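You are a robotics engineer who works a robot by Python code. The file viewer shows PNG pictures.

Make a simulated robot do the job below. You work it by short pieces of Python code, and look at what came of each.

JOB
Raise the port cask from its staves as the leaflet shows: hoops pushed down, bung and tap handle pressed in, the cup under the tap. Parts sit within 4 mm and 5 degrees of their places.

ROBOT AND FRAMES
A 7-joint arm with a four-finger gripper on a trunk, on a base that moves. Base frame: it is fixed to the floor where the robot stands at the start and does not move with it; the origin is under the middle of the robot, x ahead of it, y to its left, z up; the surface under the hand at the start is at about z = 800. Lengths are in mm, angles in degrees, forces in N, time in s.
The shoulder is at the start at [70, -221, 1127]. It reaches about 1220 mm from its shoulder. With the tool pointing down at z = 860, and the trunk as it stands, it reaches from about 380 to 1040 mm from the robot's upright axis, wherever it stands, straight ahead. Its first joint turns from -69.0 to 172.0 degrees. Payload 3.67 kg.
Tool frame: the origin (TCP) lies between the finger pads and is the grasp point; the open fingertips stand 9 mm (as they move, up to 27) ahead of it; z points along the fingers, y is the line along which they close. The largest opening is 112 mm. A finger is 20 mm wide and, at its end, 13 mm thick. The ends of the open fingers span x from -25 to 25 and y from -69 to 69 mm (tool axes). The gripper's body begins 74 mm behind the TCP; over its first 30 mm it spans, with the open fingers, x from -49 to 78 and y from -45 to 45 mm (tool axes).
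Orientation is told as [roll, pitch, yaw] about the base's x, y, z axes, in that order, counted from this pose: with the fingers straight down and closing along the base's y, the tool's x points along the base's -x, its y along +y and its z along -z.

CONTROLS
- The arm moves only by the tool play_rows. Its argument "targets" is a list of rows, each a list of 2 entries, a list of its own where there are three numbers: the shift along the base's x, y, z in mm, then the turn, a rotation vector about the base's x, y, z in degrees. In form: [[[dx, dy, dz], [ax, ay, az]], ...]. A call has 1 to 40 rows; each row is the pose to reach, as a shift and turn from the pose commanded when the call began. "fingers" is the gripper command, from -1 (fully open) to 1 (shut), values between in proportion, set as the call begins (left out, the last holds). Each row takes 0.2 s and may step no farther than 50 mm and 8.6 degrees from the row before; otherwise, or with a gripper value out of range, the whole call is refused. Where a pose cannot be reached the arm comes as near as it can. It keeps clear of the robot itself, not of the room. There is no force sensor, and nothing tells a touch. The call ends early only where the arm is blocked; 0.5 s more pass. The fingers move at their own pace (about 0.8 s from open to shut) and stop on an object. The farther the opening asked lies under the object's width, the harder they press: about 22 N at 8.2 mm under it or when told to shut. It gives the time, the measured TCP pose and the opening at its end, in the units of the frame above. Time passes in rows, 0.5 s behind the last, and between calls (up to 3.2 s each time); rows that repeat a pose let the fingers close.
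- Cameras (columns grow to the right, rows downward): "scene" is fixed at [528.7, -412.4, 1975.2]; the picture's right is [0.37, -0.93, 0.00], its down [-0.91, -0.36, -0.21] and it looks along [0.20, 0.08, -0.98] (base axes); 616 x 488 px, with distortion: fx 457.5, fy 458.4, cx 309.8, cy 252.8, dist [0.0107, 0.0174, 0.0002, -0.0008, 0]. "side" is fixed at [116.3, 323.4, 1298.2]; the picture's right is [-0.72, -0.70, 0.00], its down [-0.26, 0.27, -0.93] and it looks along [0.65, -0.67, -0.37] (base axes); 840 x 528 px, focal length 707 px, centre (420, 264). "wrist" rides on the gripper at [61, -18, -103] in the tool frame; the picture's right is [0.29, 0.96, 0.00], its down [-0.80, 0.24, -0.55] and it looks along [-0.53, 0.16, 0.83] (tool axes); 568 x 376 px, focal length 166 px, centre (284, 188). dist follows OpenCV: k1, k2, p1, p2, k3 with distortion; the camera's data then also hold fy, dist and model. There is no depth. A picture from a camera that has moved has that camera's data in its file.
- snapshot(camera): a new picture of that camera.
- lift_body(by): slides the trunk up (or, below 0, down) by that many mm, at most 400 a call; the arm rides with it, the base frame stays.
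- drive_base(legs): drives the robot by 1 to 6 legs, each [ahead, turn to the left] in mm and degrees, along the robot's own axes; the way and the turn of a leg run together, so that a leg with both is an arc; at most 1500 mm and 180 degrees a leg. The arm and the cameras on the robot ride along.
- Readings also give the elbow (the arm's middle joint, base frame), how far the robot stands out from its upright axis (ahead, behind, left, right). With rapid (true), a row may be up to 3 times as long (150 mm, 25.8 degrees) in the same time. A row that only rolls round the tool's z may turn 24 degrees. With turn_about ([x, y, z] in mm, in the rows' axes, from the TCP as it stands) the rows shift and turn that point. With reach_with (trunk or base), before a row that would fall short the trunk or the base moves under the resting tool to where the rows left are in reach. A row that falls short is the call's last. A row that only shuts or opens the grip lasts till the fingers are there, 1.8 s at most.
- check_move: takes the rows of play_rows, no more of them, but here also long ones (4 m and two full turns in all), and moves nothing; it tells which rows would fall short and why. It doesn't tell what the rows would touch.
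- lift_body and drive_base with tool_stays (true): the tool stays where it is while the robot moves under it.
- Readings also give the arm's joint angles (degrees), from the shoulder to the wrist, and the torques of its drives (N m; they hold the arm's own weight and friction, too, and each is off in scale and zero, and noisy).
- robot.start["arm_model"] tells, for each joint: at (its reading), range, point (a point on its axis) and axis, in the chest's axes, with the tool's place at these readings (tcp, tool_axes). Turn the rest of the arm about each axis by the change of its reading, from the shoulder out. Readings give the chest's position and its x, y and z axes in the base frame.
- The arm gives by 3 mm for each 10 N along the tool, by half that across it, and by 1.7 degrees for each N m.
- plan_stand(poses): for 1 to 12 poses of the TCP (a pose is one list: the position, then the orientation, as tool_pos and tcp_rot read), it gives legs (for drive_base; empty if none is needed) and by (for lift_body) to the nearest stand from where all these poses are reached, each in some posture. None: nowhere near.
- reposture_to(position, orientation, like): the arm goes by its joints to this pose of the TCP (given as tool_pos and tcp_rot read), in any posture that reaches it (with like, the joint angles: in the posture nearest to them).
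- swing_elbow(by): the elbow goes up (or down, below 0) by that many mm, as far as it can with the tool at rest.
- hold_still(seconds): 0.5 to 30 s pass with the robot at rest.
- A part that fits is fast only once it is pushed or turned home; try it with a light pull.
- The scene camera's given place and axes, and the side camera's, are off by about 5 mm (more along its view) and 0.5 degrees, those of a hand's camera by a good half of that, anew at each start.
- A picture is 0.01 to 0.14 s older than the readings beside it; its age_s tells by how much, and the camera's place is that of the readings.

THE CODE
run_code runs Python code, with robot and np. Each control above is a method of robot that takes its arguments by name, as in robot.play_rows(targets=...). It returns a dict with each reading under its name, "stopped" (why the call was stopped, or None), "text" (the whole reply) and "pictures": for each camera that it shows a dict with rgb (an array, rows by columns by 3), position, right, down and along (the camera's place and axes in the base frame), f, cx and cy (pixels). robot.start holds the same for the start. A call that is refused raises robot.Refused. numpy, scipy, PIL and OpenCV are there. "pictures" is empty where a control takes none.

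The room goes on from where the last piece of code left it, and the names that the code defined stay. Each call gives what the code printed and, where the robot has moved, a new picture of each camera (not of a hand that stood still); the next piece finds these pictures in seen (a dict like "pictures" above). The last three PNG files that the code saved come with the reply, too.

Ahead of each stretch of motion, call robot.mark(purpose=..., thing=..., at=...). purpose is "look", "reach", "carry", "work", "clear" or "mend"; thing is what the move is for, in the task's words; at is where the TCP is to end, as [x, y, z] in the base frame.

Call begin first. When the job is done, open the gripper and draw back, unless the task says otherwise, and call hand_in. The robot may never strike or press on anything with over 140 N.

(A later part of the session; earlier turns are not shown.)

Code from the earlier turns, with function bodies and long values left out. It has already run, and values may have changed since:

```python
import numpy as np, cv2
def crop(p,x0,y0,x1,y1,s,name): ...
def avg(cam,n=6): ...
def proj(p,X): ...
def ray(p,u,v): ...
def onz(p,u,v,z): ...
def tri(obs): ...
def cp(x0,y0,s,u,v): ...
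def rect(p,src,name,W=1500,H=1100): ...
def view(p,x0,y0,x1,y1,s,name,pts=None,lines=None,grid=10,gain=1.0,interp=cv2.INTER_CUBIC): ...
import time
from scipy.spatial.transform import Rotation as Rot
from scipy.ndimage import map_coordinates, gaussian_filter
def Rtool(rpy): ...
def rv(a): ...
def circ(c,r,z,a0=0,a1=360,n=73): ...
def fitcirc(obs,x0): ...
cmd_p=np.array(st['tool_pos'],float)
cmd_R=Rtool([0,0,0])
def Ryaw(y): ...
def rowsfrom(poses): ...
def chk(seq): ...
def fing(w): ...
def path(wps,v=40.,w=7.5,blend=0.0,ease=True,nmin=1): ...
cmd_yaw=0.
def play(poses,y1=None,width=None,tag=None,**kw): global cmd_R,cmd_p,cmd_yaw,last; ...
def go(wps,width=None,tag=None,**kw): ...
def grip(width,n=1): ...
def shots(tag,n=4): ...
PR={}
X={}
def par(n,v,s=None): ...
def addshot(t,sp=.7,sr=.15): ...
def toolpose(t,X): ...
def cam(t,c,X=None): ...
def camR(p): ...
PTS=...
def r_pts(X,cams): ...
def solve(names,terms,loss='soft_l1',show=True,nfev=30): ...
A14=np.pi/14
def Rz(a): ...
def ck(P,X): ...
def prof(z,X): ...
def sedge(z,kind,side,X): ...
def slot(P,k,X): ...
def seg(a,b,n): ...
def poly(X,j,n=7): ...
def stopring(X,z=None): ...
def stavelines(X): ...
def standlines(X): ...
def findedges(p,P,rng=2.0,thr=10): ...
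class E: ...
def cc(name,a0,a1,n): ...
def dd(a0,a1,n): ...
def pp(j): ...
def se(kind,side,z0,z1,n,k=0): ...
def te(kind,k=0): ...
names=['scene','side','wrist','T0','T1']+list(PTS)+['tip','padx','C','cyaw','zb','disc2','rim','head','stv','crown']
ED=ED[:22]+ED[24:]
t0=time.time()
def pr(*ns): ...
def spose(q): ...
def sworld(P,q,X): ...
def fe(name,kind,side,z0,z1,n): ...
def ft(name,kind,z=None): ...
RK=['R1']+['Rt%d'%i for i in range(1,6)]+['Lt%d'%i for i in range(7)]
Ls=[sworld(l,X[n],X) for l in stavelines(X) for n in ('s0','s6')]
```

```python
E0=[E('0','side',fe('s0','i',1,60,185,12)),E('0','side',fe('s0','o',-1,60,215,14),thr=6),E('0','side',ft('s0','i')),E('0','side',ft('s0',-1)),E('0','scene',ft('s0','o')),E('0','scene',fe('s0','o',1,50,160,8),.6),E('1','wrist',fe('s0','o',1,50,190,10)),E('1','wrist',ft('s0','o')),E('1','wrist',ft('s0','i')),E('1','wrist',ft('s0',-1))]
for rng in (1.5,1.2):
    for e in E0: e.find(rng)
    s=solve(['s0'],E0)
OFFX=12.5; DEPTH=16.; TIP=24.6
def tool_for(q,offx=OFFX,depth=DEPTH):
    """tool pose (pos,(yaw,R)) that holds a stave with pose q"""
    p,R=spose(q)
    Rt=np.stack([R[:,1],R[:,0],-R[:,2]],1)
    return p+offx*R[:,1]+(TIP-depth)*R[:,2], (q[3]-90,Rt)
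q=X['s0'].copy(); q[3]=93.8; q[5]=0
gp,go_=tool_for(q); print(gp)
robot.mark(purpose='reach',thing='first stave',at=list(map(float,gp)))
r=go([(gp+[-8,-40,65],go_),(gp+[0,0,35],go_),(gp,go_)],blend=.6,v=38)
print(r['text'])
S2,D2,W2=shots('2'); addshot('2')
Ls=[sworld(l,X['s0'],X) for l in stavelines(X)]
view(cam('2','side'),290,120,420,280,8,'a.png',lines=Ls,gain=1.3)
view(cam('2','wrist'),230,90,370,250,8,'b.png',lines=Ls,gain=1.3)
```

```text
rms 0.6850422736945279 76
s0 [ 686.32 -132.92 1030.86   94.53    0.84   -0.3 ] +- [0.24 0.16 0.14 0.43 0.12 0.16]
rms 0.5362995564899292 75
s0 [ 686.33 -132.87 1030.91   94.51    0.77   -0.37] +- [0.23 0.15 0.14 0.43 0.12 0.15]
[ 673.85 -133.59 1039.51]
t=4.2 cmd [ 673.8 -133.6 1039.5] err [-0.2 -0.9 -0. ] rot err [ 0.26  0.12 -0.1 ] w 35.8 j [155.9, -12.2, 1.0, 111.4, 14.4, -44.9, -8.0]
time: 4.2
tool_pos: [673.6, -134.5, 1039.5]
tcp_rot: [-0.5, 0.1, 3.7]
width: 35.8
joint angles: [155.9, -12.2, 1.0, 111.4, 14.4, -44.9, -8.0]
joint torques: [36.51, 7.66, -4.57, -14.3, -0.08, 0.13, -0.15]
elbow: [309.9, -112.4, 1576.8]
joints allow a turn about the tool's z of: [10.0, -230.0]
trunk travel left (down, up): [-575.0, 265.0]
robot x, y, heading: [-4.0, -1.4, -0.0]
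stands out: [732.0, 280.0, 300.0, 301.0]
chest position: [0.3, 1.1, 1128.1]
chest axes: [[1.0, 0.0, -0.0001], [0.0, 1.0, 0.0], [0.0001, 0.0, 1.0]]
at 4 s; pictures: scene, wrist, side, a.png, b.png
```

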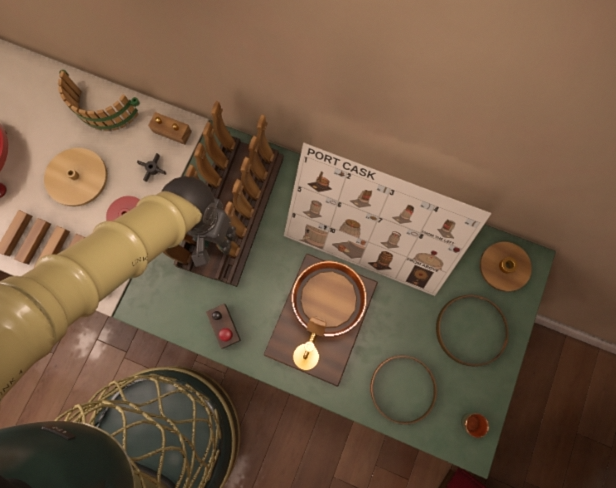

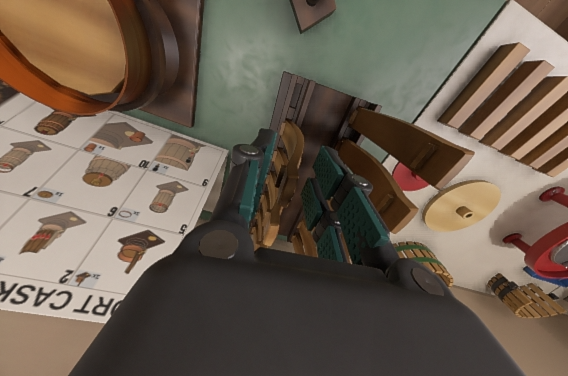

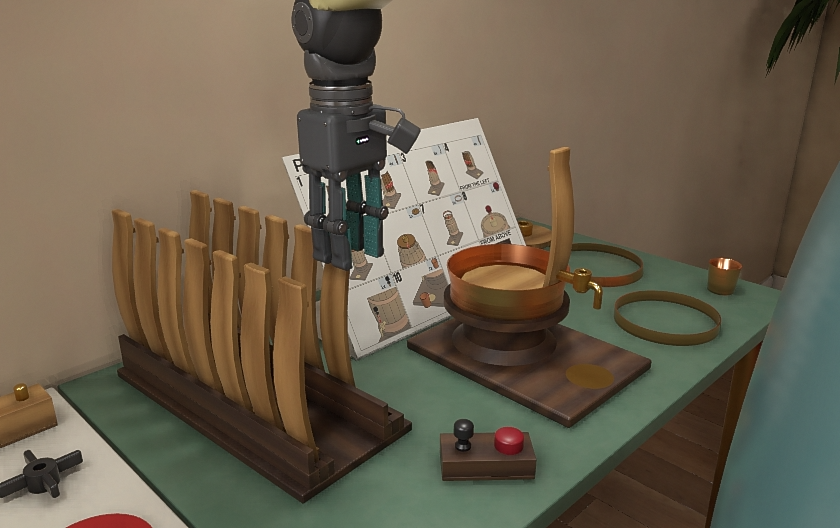

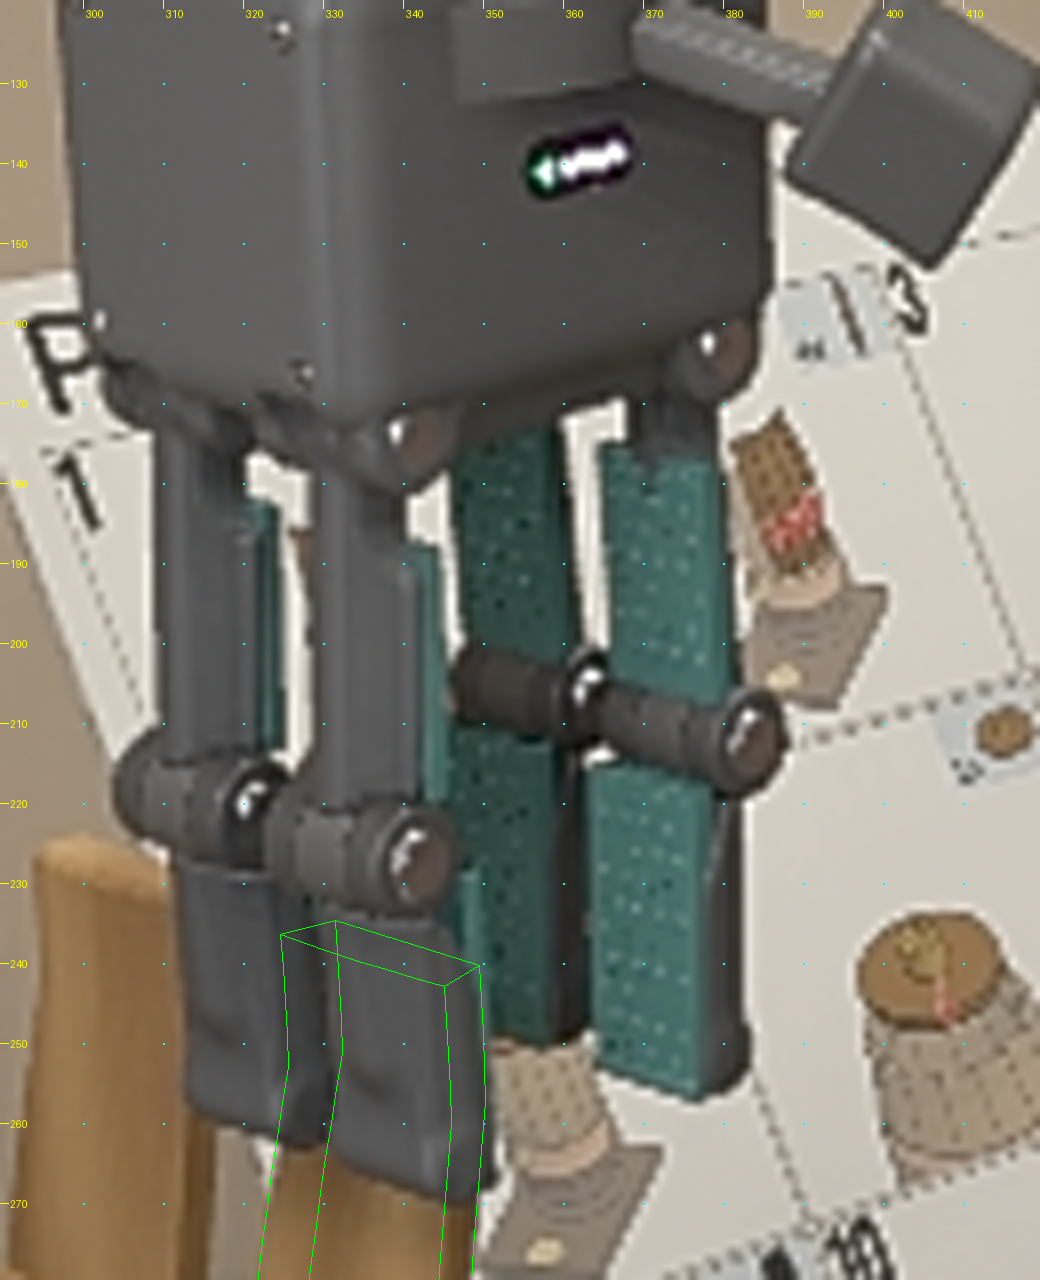

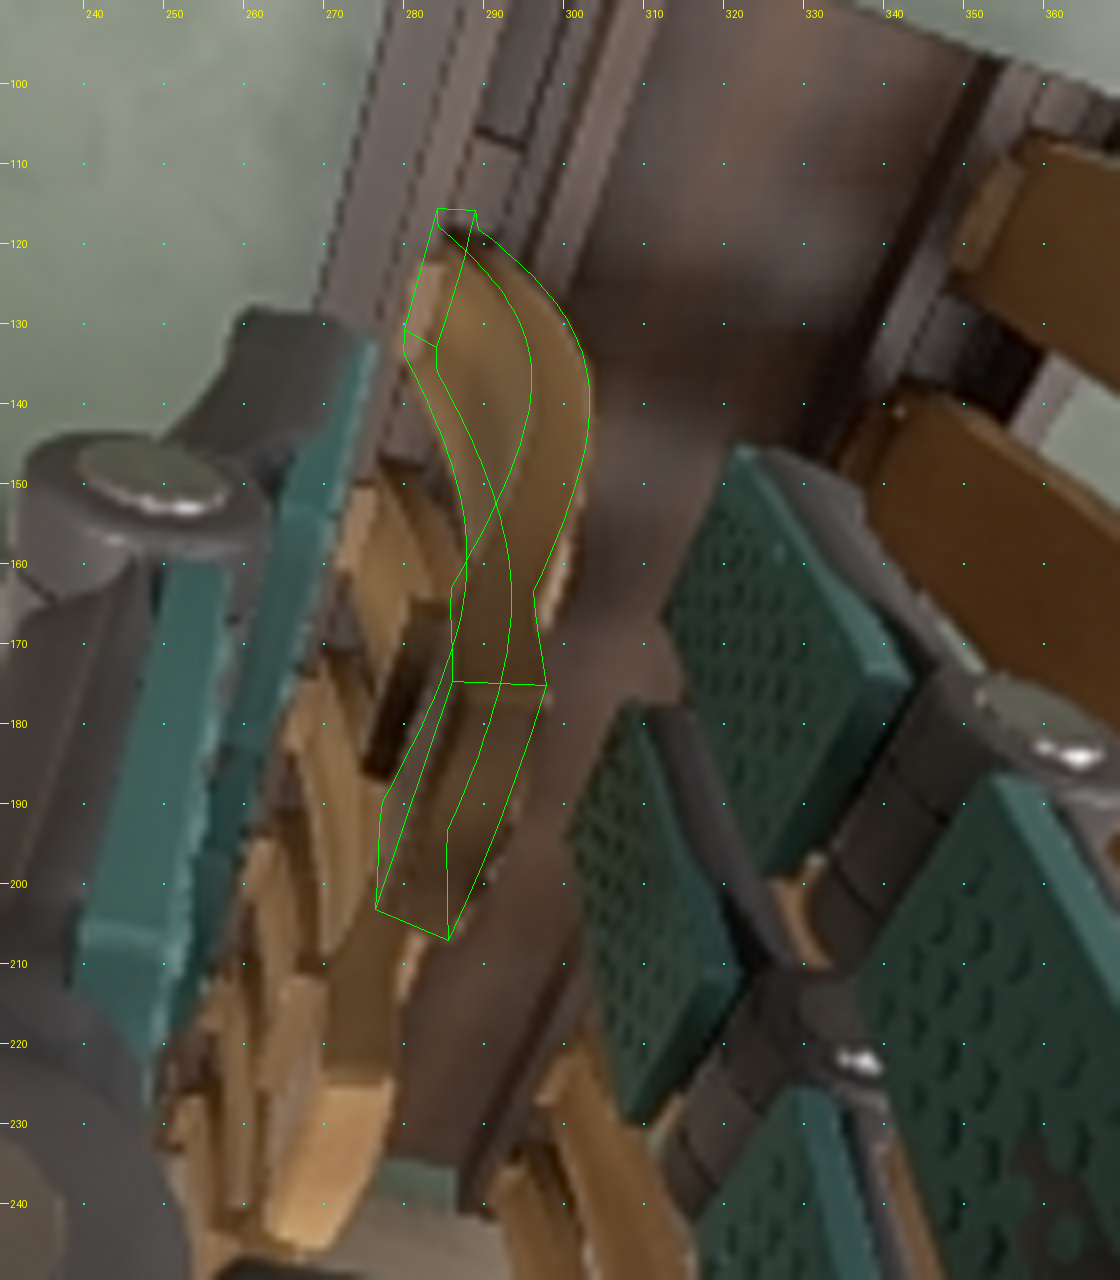

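```python
for sg in (1,-1):
    poses=[(cmd_p+[0,0,min(i*10,130)],Ryaw(cmd_yaw+sg*8*i)) for i in range(1,36)]
    print(sg,robot.check_move(targets=rowsfrom(poses))['text'])
    poses=[(cmd_p,Ryaw(cmd_yaw+sg*8*i)) for i in range(1,36)]
    print(sg,robot.check_move(targets=rowsfrom(poses))['text'])
```

```text
1 every row is in reach
1 every row is in reach
-1 every row is in reach
-1 every row is in reach
at 4 s; pictures: scene, wrist, side
```

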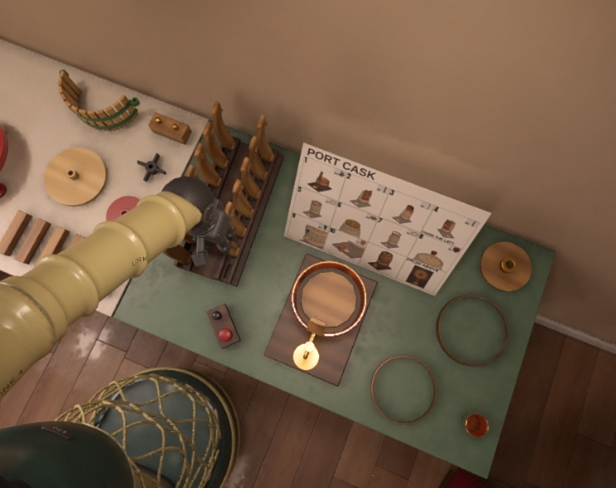

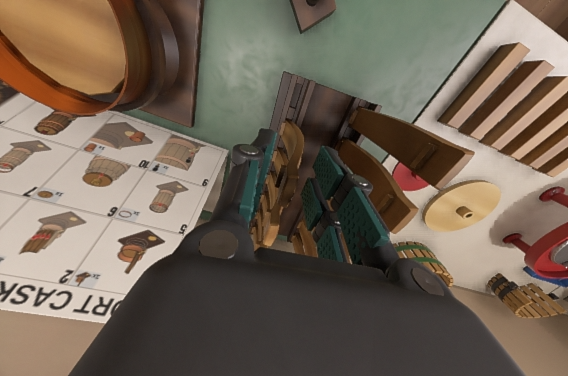

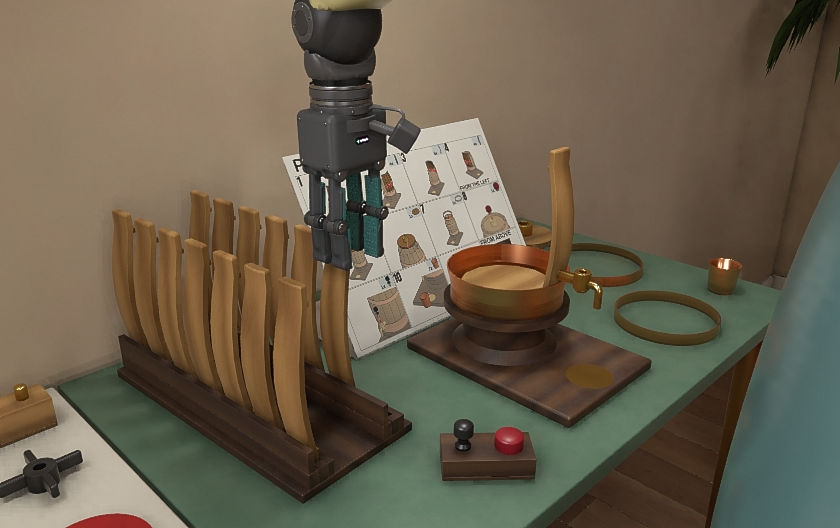

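```python
r=grip(0)
print(r['text'])
S3,D3,W3=shots('3'); addshot('3')
view(cam('3','side'),290,120,420,280,8,'a.png',lines=Ls,gain=1.3)
view(cam('3','wrist'),230,90,370,250,8,'b.png',lines=Ls,gain=1.3)
```

```text
t=4.8 cmd [ 673.8 -133.6 1039.5] err [-0.4 -1.3 -0. ] rot err [ 0.26  0.12 -0.1 ] w 10.5 j [155.9, -12.2, 1.0, 111.4, 14.4, -44.9, -8.0]
time: 4.8
tool_pos: [673.4, -134.9, 1039.5]
tcp_rot: [-0.5, 0.1, 3.7]
width: 10.5
joint angles: [155.9, -12.2, 1.0, 111.4, 14.4, -44.9, -8.0]
joint torques: [36.13, 7.66, -5.37, -14.18, -0.05, 0.03, -0.23]
elbow: [309.9, -112.4, 1576.8]
joints allow a turn about the tool's z of: [10.0, -230.0]
trunk travel left (down, up): [-575.0, 265.0]
robot x, y, heading: [-4.0, -1.4, -0.0]
stands out: [732.0, 280.0, 300.0, 301.0]
chest position: [0.3, 0.9, 1128.1]
chest axes: [[1.0, 0.0, -0.0001], [0.0, 1.0, 0.0002], [0.0001, -0.0002, 1.0]]
at 5 s; pictures: scene, wrist, side, a.png, b.png
```

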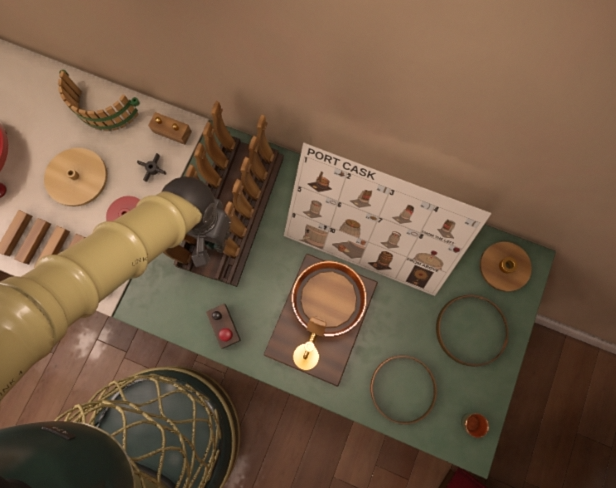

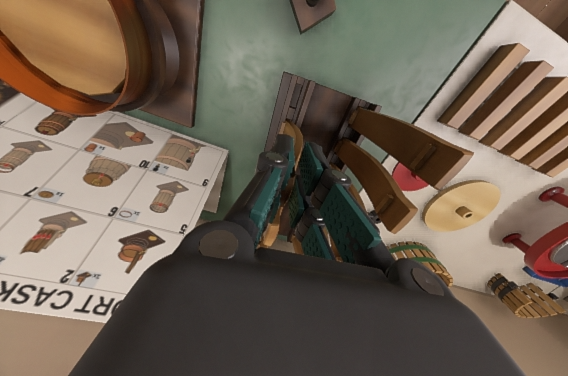

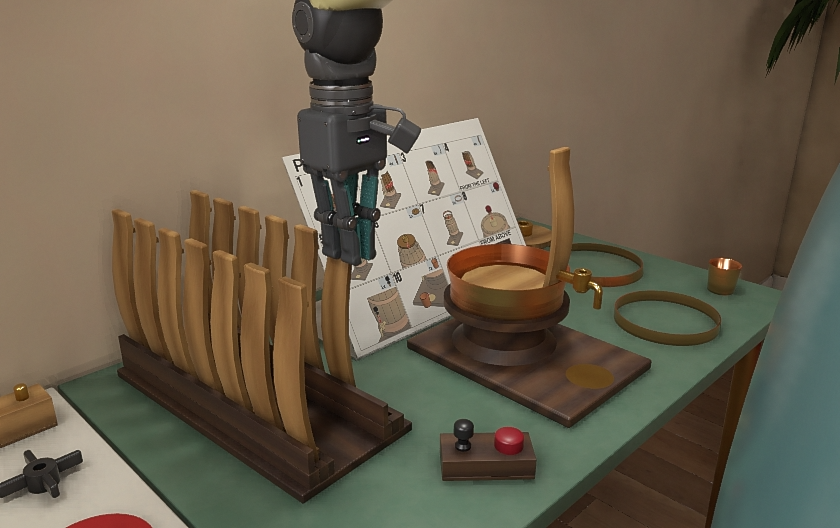

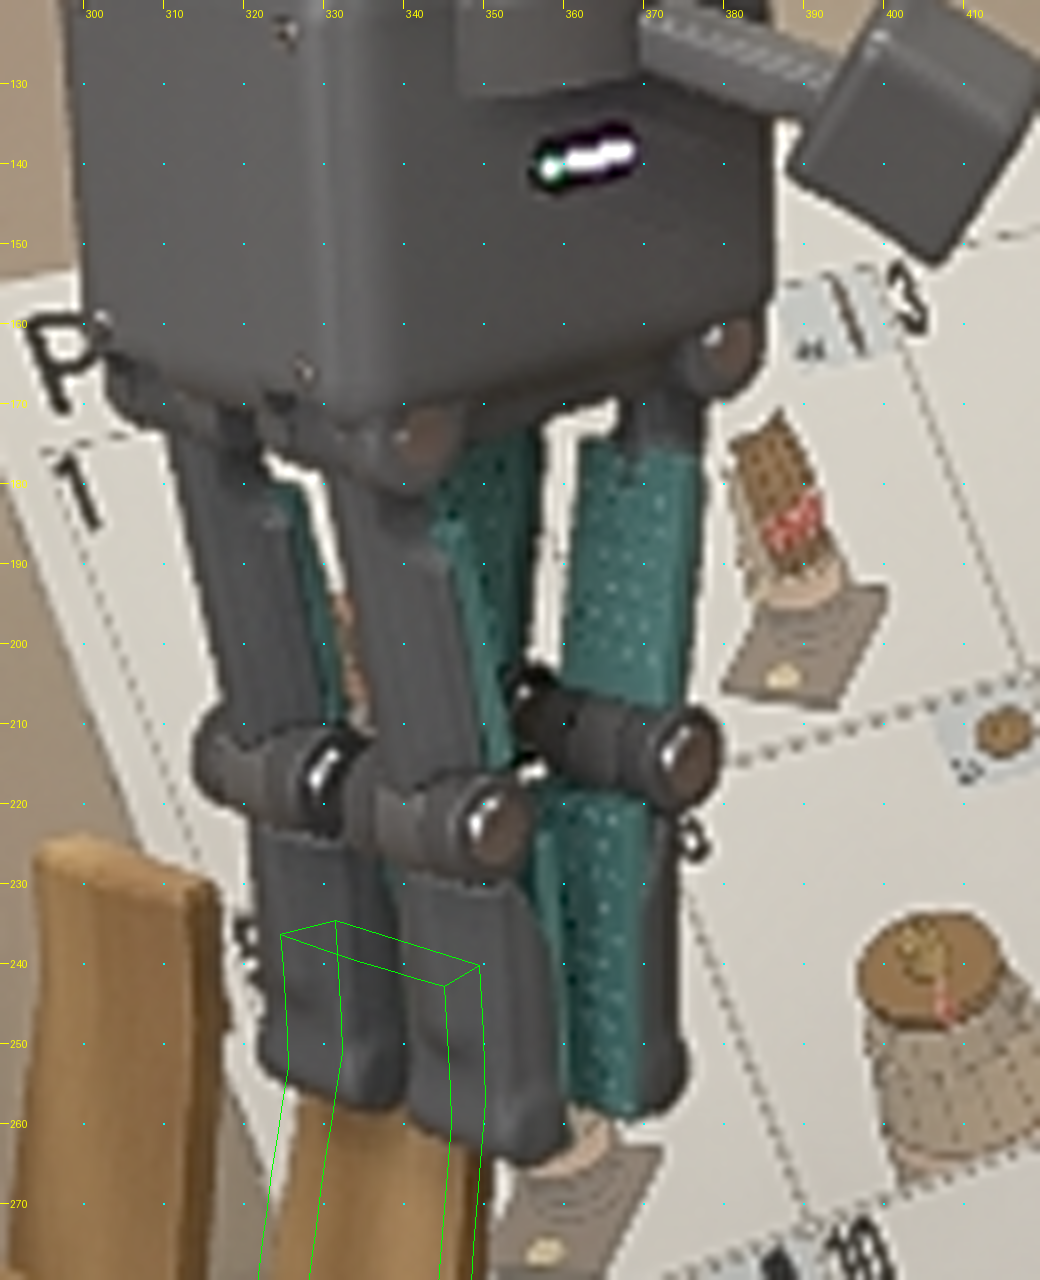

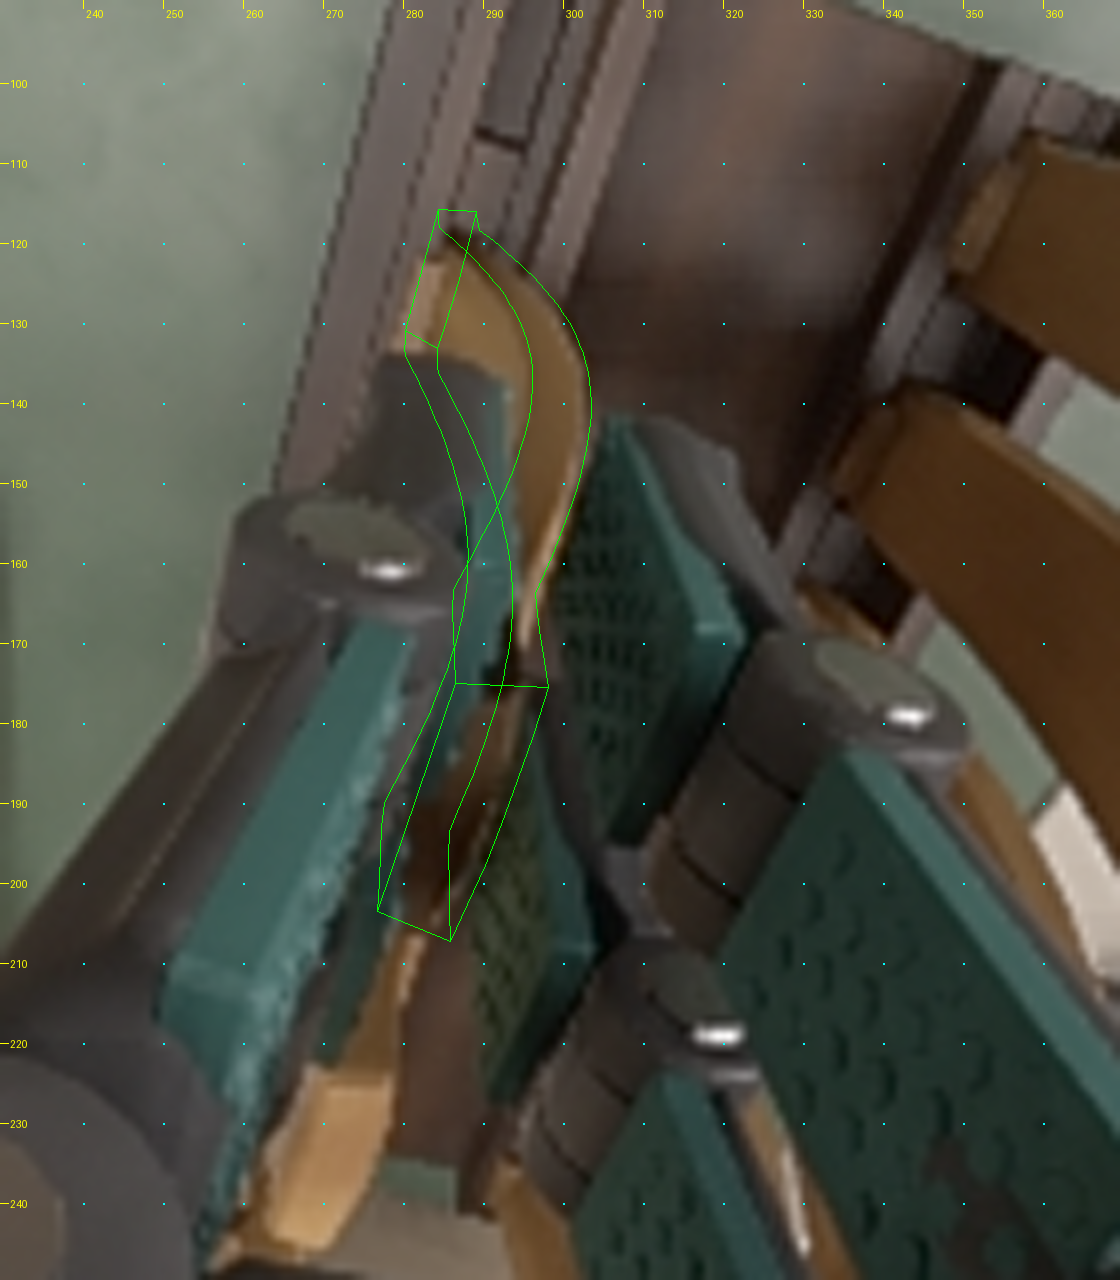

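```python
def slotq(k,dr=0,dt=0,dz=0,lean=0,roll=0,wrap=0):
    phi=180+X['cyaw'][0]+k*360/14+wrap; n=Rz(phi)[:,0]; t=Rz(phi)[:,1]
    L=X['stv'][5]; r=X['stv'][0]+X['stv'][1]/2
    foot=np.array([*X['C'],X['zf'][0]+dz])+(r+dr)*n+dt*t
    q=np.array([0,0,0,phi,lean,roll]); q[:3]=foot+spose(q)[1][:,2]*L
    return q
hp,ho=tool_for(slotq(1,1,5,55)); print(hp,ho[0])
up=cmd_p+[0,0,70]
robot.mark(purpose='carry',thing='first stave',at=list(map(float,tool_for(slotq(1))[0])))
wps=[(up,(cmd_yaw,cmd_R)),([672,-200,1165],15.),([655,-350,1175],65.),([632,-432,1175],100.),(hp,ho)]
poses,y1=path(wps,blend=.7,v=40,w=7.8); print(len(poses), robot.check_move(targets=rowsfrom(poses))['text'])
r=play(poses,y1); print(r['text'])
S4,D4,W4=shots('4'); addshot('4')
def inhand(t):
    tp,tR=toolpose(t,X); R=np.stack([tR[:,1],tR[:,0],-tR[:,2]],1)
    p=tp-OFFX*R[:,1]-(TIP-DEPTH)*R[:,2]
    e=Rot.from_matrix(R).as_euler('ZYX',degrees=True)
    return np.array([*p,e[0],e[1],-e[2]])
par('h',inhand('4'),[1.5,1.5,1.5,1.5,2,2])
Ls=[sworld(l,X['h'],X) for l in stavelines(X)]+standlines(X)[2:4]
view(cam('4','side'),500,60,640,320,5,'a.png',lines=Ls,gain=1.3)
view(cam('4','wrist'),190,60,370,200,8,'b.png',lines=Ls,gain=1.3)
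```

```text
[ 596.96 -446.96 1167.18] 115.1118094139174
19 every row is in reach
t=9.7 cmd [ 597.  -447.  1167.2] err [-0.9 -1.  -0.8] rot err [ 0.13 -0.05 -0.01] w 10.5 j [169.7, 9.3, -19.4, 110.8, -6.2, -56.6, -132.5]
time: 9.7
tool_pos: [596.1, -448.0, 1166.4]
tcp_rot: [-0.1, -0.1, 115.1]
width: 10.5
joint angles: [169.7, 9.3, -19.4, 110.8, -6.2, -56.6, -132.5]
joint torques: [27.31, -7.91, 0.19, -16.53, -0.17, 0.03, -0.04]
elbow: [193.7, -317.4, 1624.6]
joints allow a turn about the tool's z of: [110.0, -40.0]
trunk travel left (down, up): [-575.0, 265.0]
robot x, y, heading: [-4.0, -1.4, -0.0]
stands out: [662.0, 280.0, 300.0, 519.0]
chest position: [0.3, 0.8, 1127.4]
chest axes: [[1.0, 0.0, 0.0], [0.0, 1.0, 0.0003], [0.0, -0.0003, 1.0]]
at 10 s; pictures: scene, wrist, side, a.png, b.png
```

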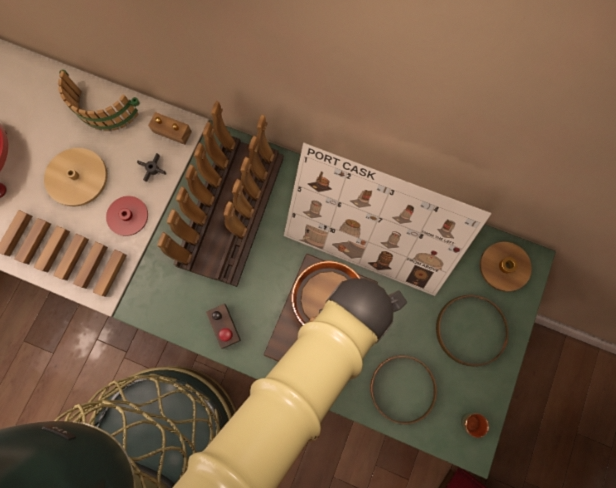

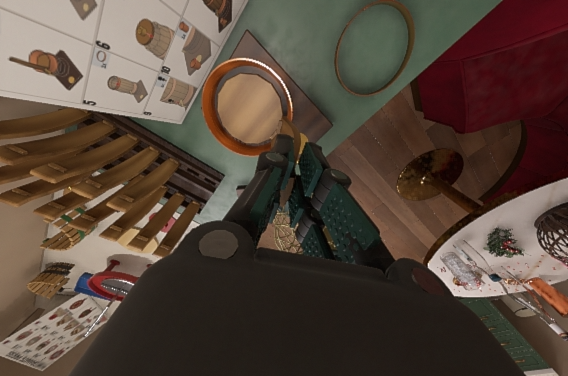

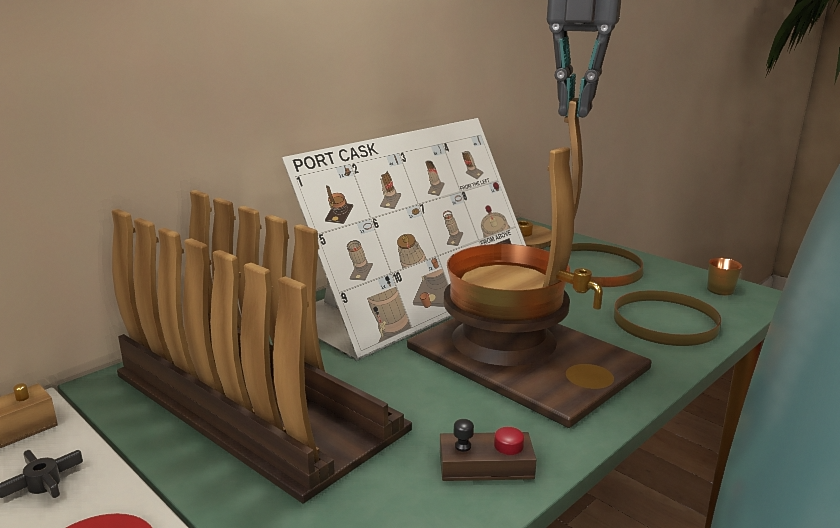

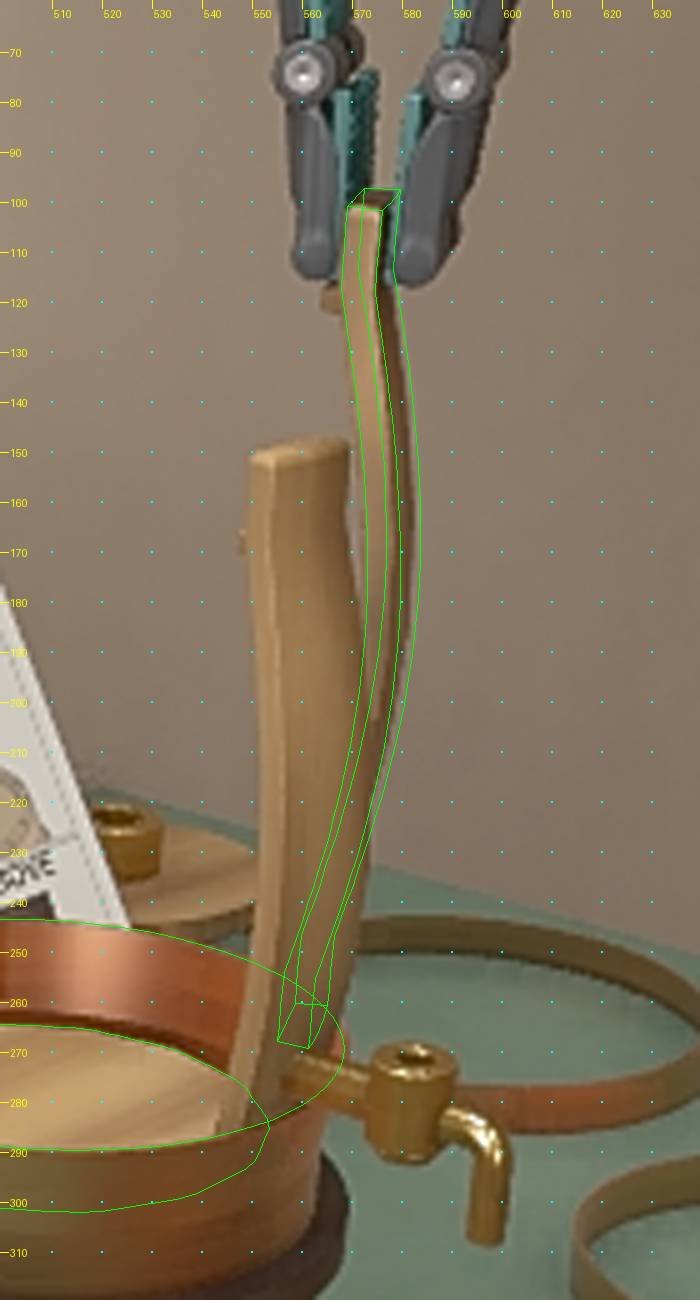

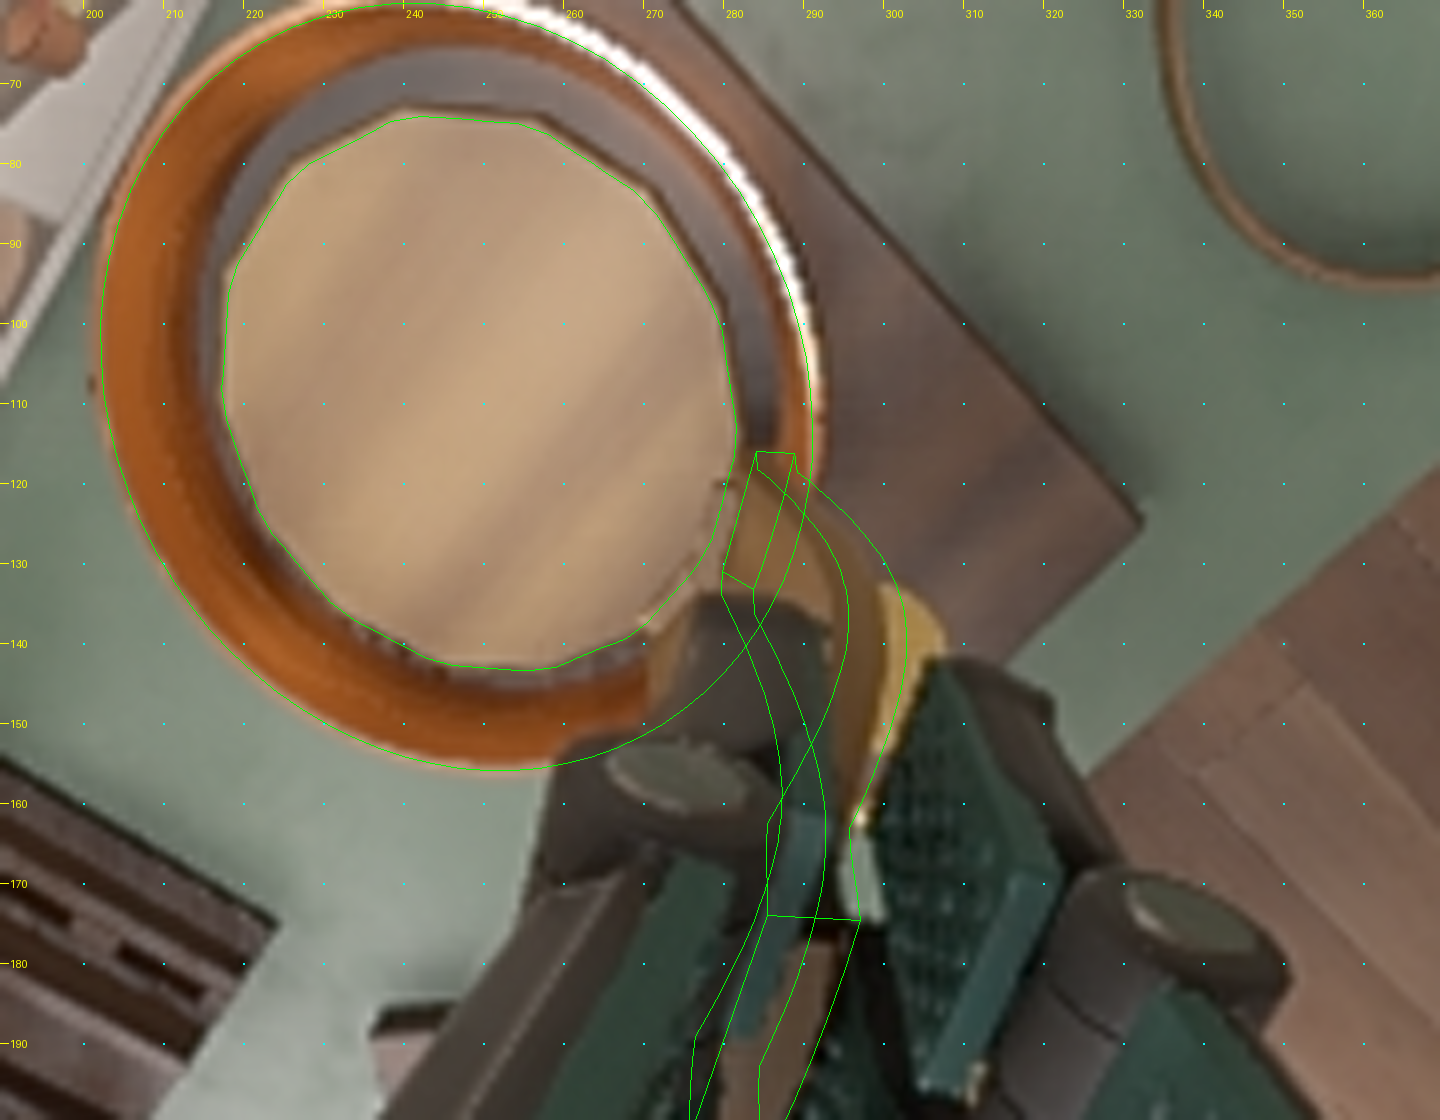

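```python
view(cam('4','side'),545,60,610,160,14,'a.png',gain=1.3)
view(cam('4','wrist'),265,105,320,200,15,'b.png',gain=1.6)
view(cam('3','wrist'),265,105,320,200,15,'c.png',gain=1.6)
```

```text
at 10 s; pictures: a.png, b.png, c.png
```

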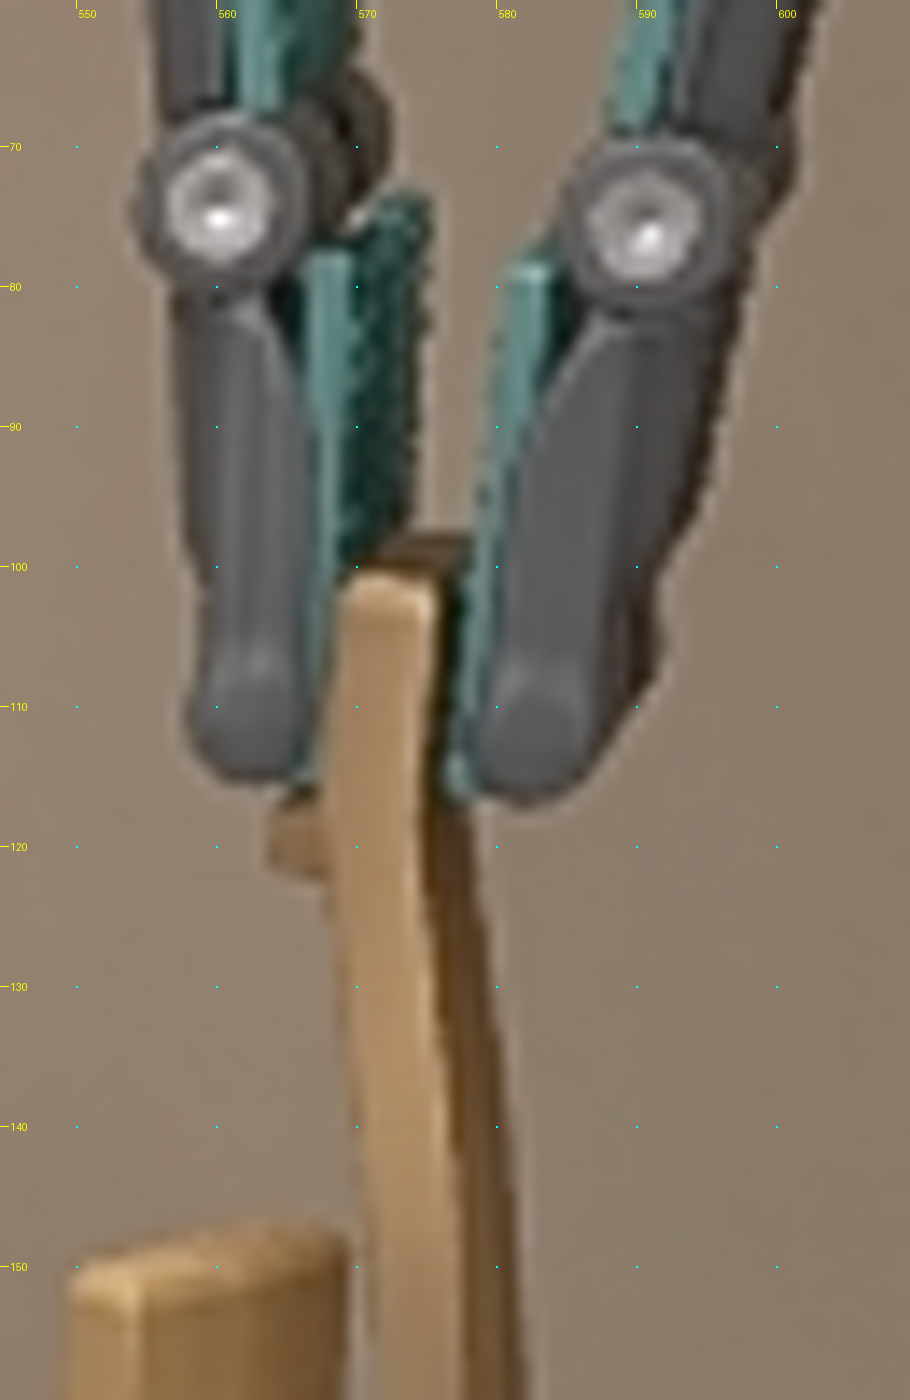

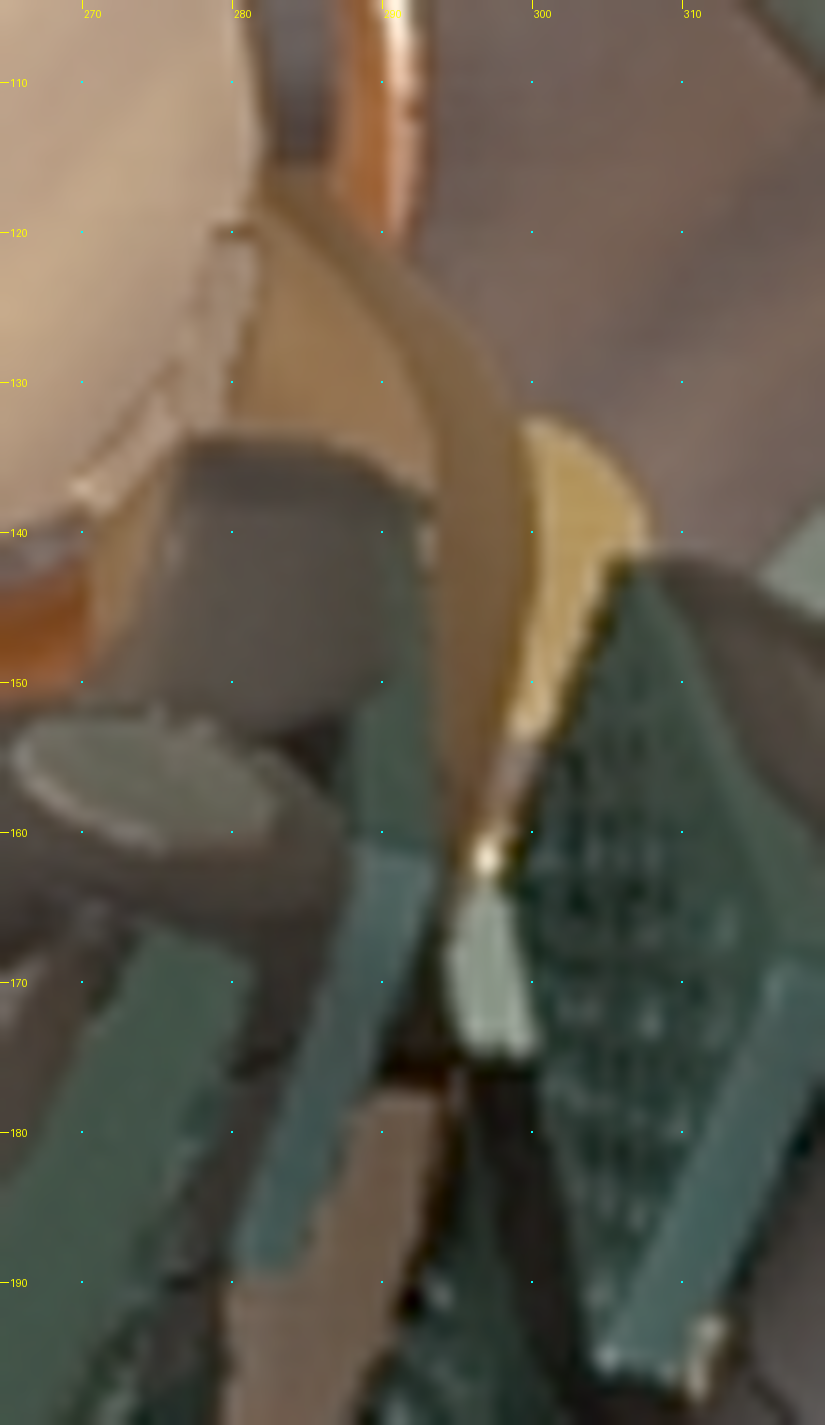

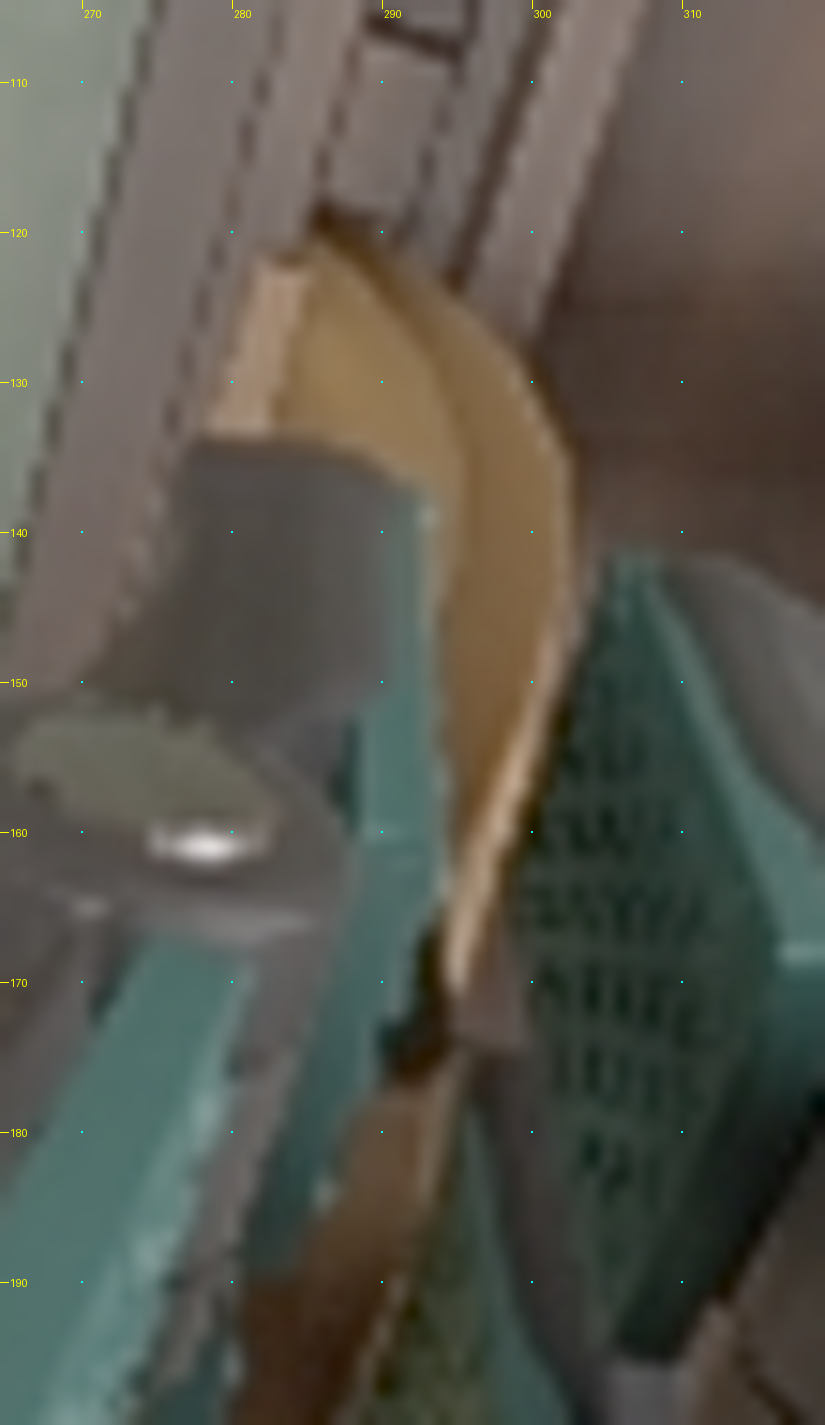

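```python
par('crown',[1.8],[.15]); X['stv'][1]+=1.2; PR['stv'][0][1]=10.4; PR['stv'][1][1]=.3
ED=[e for i,e in enumerate(ED) if i not in (16,18)]
par('h',inhand('4'),[1.5,1.5,1.5,1.5,2,2]); X['h'][4]+=1.3
par('gro',[76.5]); par('rimo',[84.3])
def ccz(rn,zn,zi,a0,a1,n): return lambda X: ck(circ([0,0],X[rn][0],X[zn][zi],a0,a1,n),X)
ED[4]=E('0','side',ccz('rimo','rim',1,-70,50,16)); ED[7]=E('0','wrist',ccz('rimo','rim',1,-60,30,10)); ED[8]=E('1','wrist',ccz('rimo','rim',1,-130,-30,14)); del ED[6]
E4=[E('4','wrist',pp(j)) for j in range(2,13)]+[E('4','wrist',ccz('rimo','rim',1,20,140,14)),E('4','wrist',ccz('gro','zf',0,-120,10,16)),E('0','scene',ccz('gro','zf',0,-130,140,24)),E('1','wrist',ccz('gro','zf',0,70,140,8)),E('1','wrist',ccz('gro','zf',0,-120,-70,6))]
Eh=[E('4','side',fe('h','i',-1,150,190,6)),E('4','side',fe('h','o',-1,110,215,12)),E('4','side',fe('h','o',0,90,190,10)),E('4','side',ft('h',-1)),E('4','wrist',fe('h','o',1,30,170,14),thr=6),E('4','wrist',fe('h','i',1,30,100,8),thr=5),E('4','wrist',ft('h',1,0))]
E2=[E('2','wrist',fe('s0','o',1,40,160,12)),E('2','wrist',fe('s0','i',1,40,120,8),thr=5)]
PTS['NR'].append(('4','wrist',332.6,124.8))
names=['scene','side','wrist','T0','T1','T2','T4']+list(PTS)+['tip','padx','C','cyaw','zb','disc2','rim','rimo','gro','zf','head','stv','crown','h','s0']
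ALL=ED+E4+Eh+E0+E2
def r_hold(Y,cams):
    tp,tR=toolpose('4',Y); p=tR.T@(Y['h'][:3]-tp); return (p-[-OFFX,0,TIP-DEPTH])/[1.5,.5,1.5]
t0=time.time()
for rng in (2.,1.5,1.2):
    for e in ALL: e.find(rng)
    s=solve(names,[r_pts,r_hold]+ALL,show=False,nfev=5)
print(time.time()-t0)
pr('scene','side','wrist','T0','T1','T2','T4','tip','padx','C','cyaw','zb','disc2','rim','rimo','gro','zf','head','stv','crown','tap','disc','ttop','h','s0')
def rel(q,k):
    s=slotq(k); B=Rz(s[3]); f=lambda q:q[:3]-spose(q)[1][:,2]*X['stv'][5]
    return 'foot r,t,z',(B.T@(f(q)-f(s))).round(1),'top',(B.T@(q[:3]-s[:3])).round(1),'yaw,lean,roll',np.array([(q[3]-s[3]+180)%360-180,q[4],q[5]]).round(2)
print(rel(X['h'],1)); print(rel(inhand('4'),1))
Ls=[sworld(l,X['h'],X) for l in stavelines(X)]+standlines(X)[2:4]+[ck(circ([0,0],X['gro'][0],X['zf'][0]),X)]
view(cam('4','side'),530,90,610,280,7,'a.png',lines=Ls,gain=1.3)
view(cam('4','wrist'),195,55,320,200,10,'b.png',lines=Ls,gain=1.3)
```

```text
18.261247873306274
scene [ 0.15  0.6  -1.11 -0.06  0.4  -0.17]
side [-5.9   2.73  2.68  0.32  0.29  0.28]
wrist [-1.56 -5.36  2.49  0.04  0.01 -0.01]
T0 [ 0.66  0.77 -0.35  0.01  0.01 -0.02]
T1 [ 0.75  0.19 -0.17  0.16  0.02  0.  ]
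T2 [-0.45 -0.66 -0.41  0.02  0.07 -0.01]
T4 [-0.45 -0.22  0.63  0.11 -0.04 -0.03]
tip [ 8.85 26.49]
padx [24.71  5.29]
C [ 654.46 -400.88]
cyaw [-0.59]
zb [815.79]
disc2 [-142.79   31.12]
rim [ 82.43 929.74]
rimo [83.19]
gro [76.41]
zf [884.58]
head [ 63.43 903.98]
stv [ 65.33  10.49  13.54  19.06   0.66 218.36   0.16]
crown [1.83]
tap [ 536.64 -399.59  956.2 ]
disc [ 511.11 -399.53  815.17]
ttop [ 583.73 -399.84 1103.06]
h [ 590.77 -435.38 1158.61 -155.92    1.29    0.09]
s0 [ 687.25 -131.84 1030.13   94.48    0.7    -0.28]
('foot r,t,z', array([-3.2,  3.9, 55.7]), 'top', array([ 1.7,  4.2, 55.7]), 'yaw,lean,roll', array([-1.05,  1.29,  0.09]))
('foot r,t,z', array([ 1.6,  4.9, 56. ]), 'top', array([ 2. ,  5.2, 56. ]), 'yaw,lean,roll', array([-0.07,  0.11,  0.09]))
at 10 s; pictures: a.png, b.png
```

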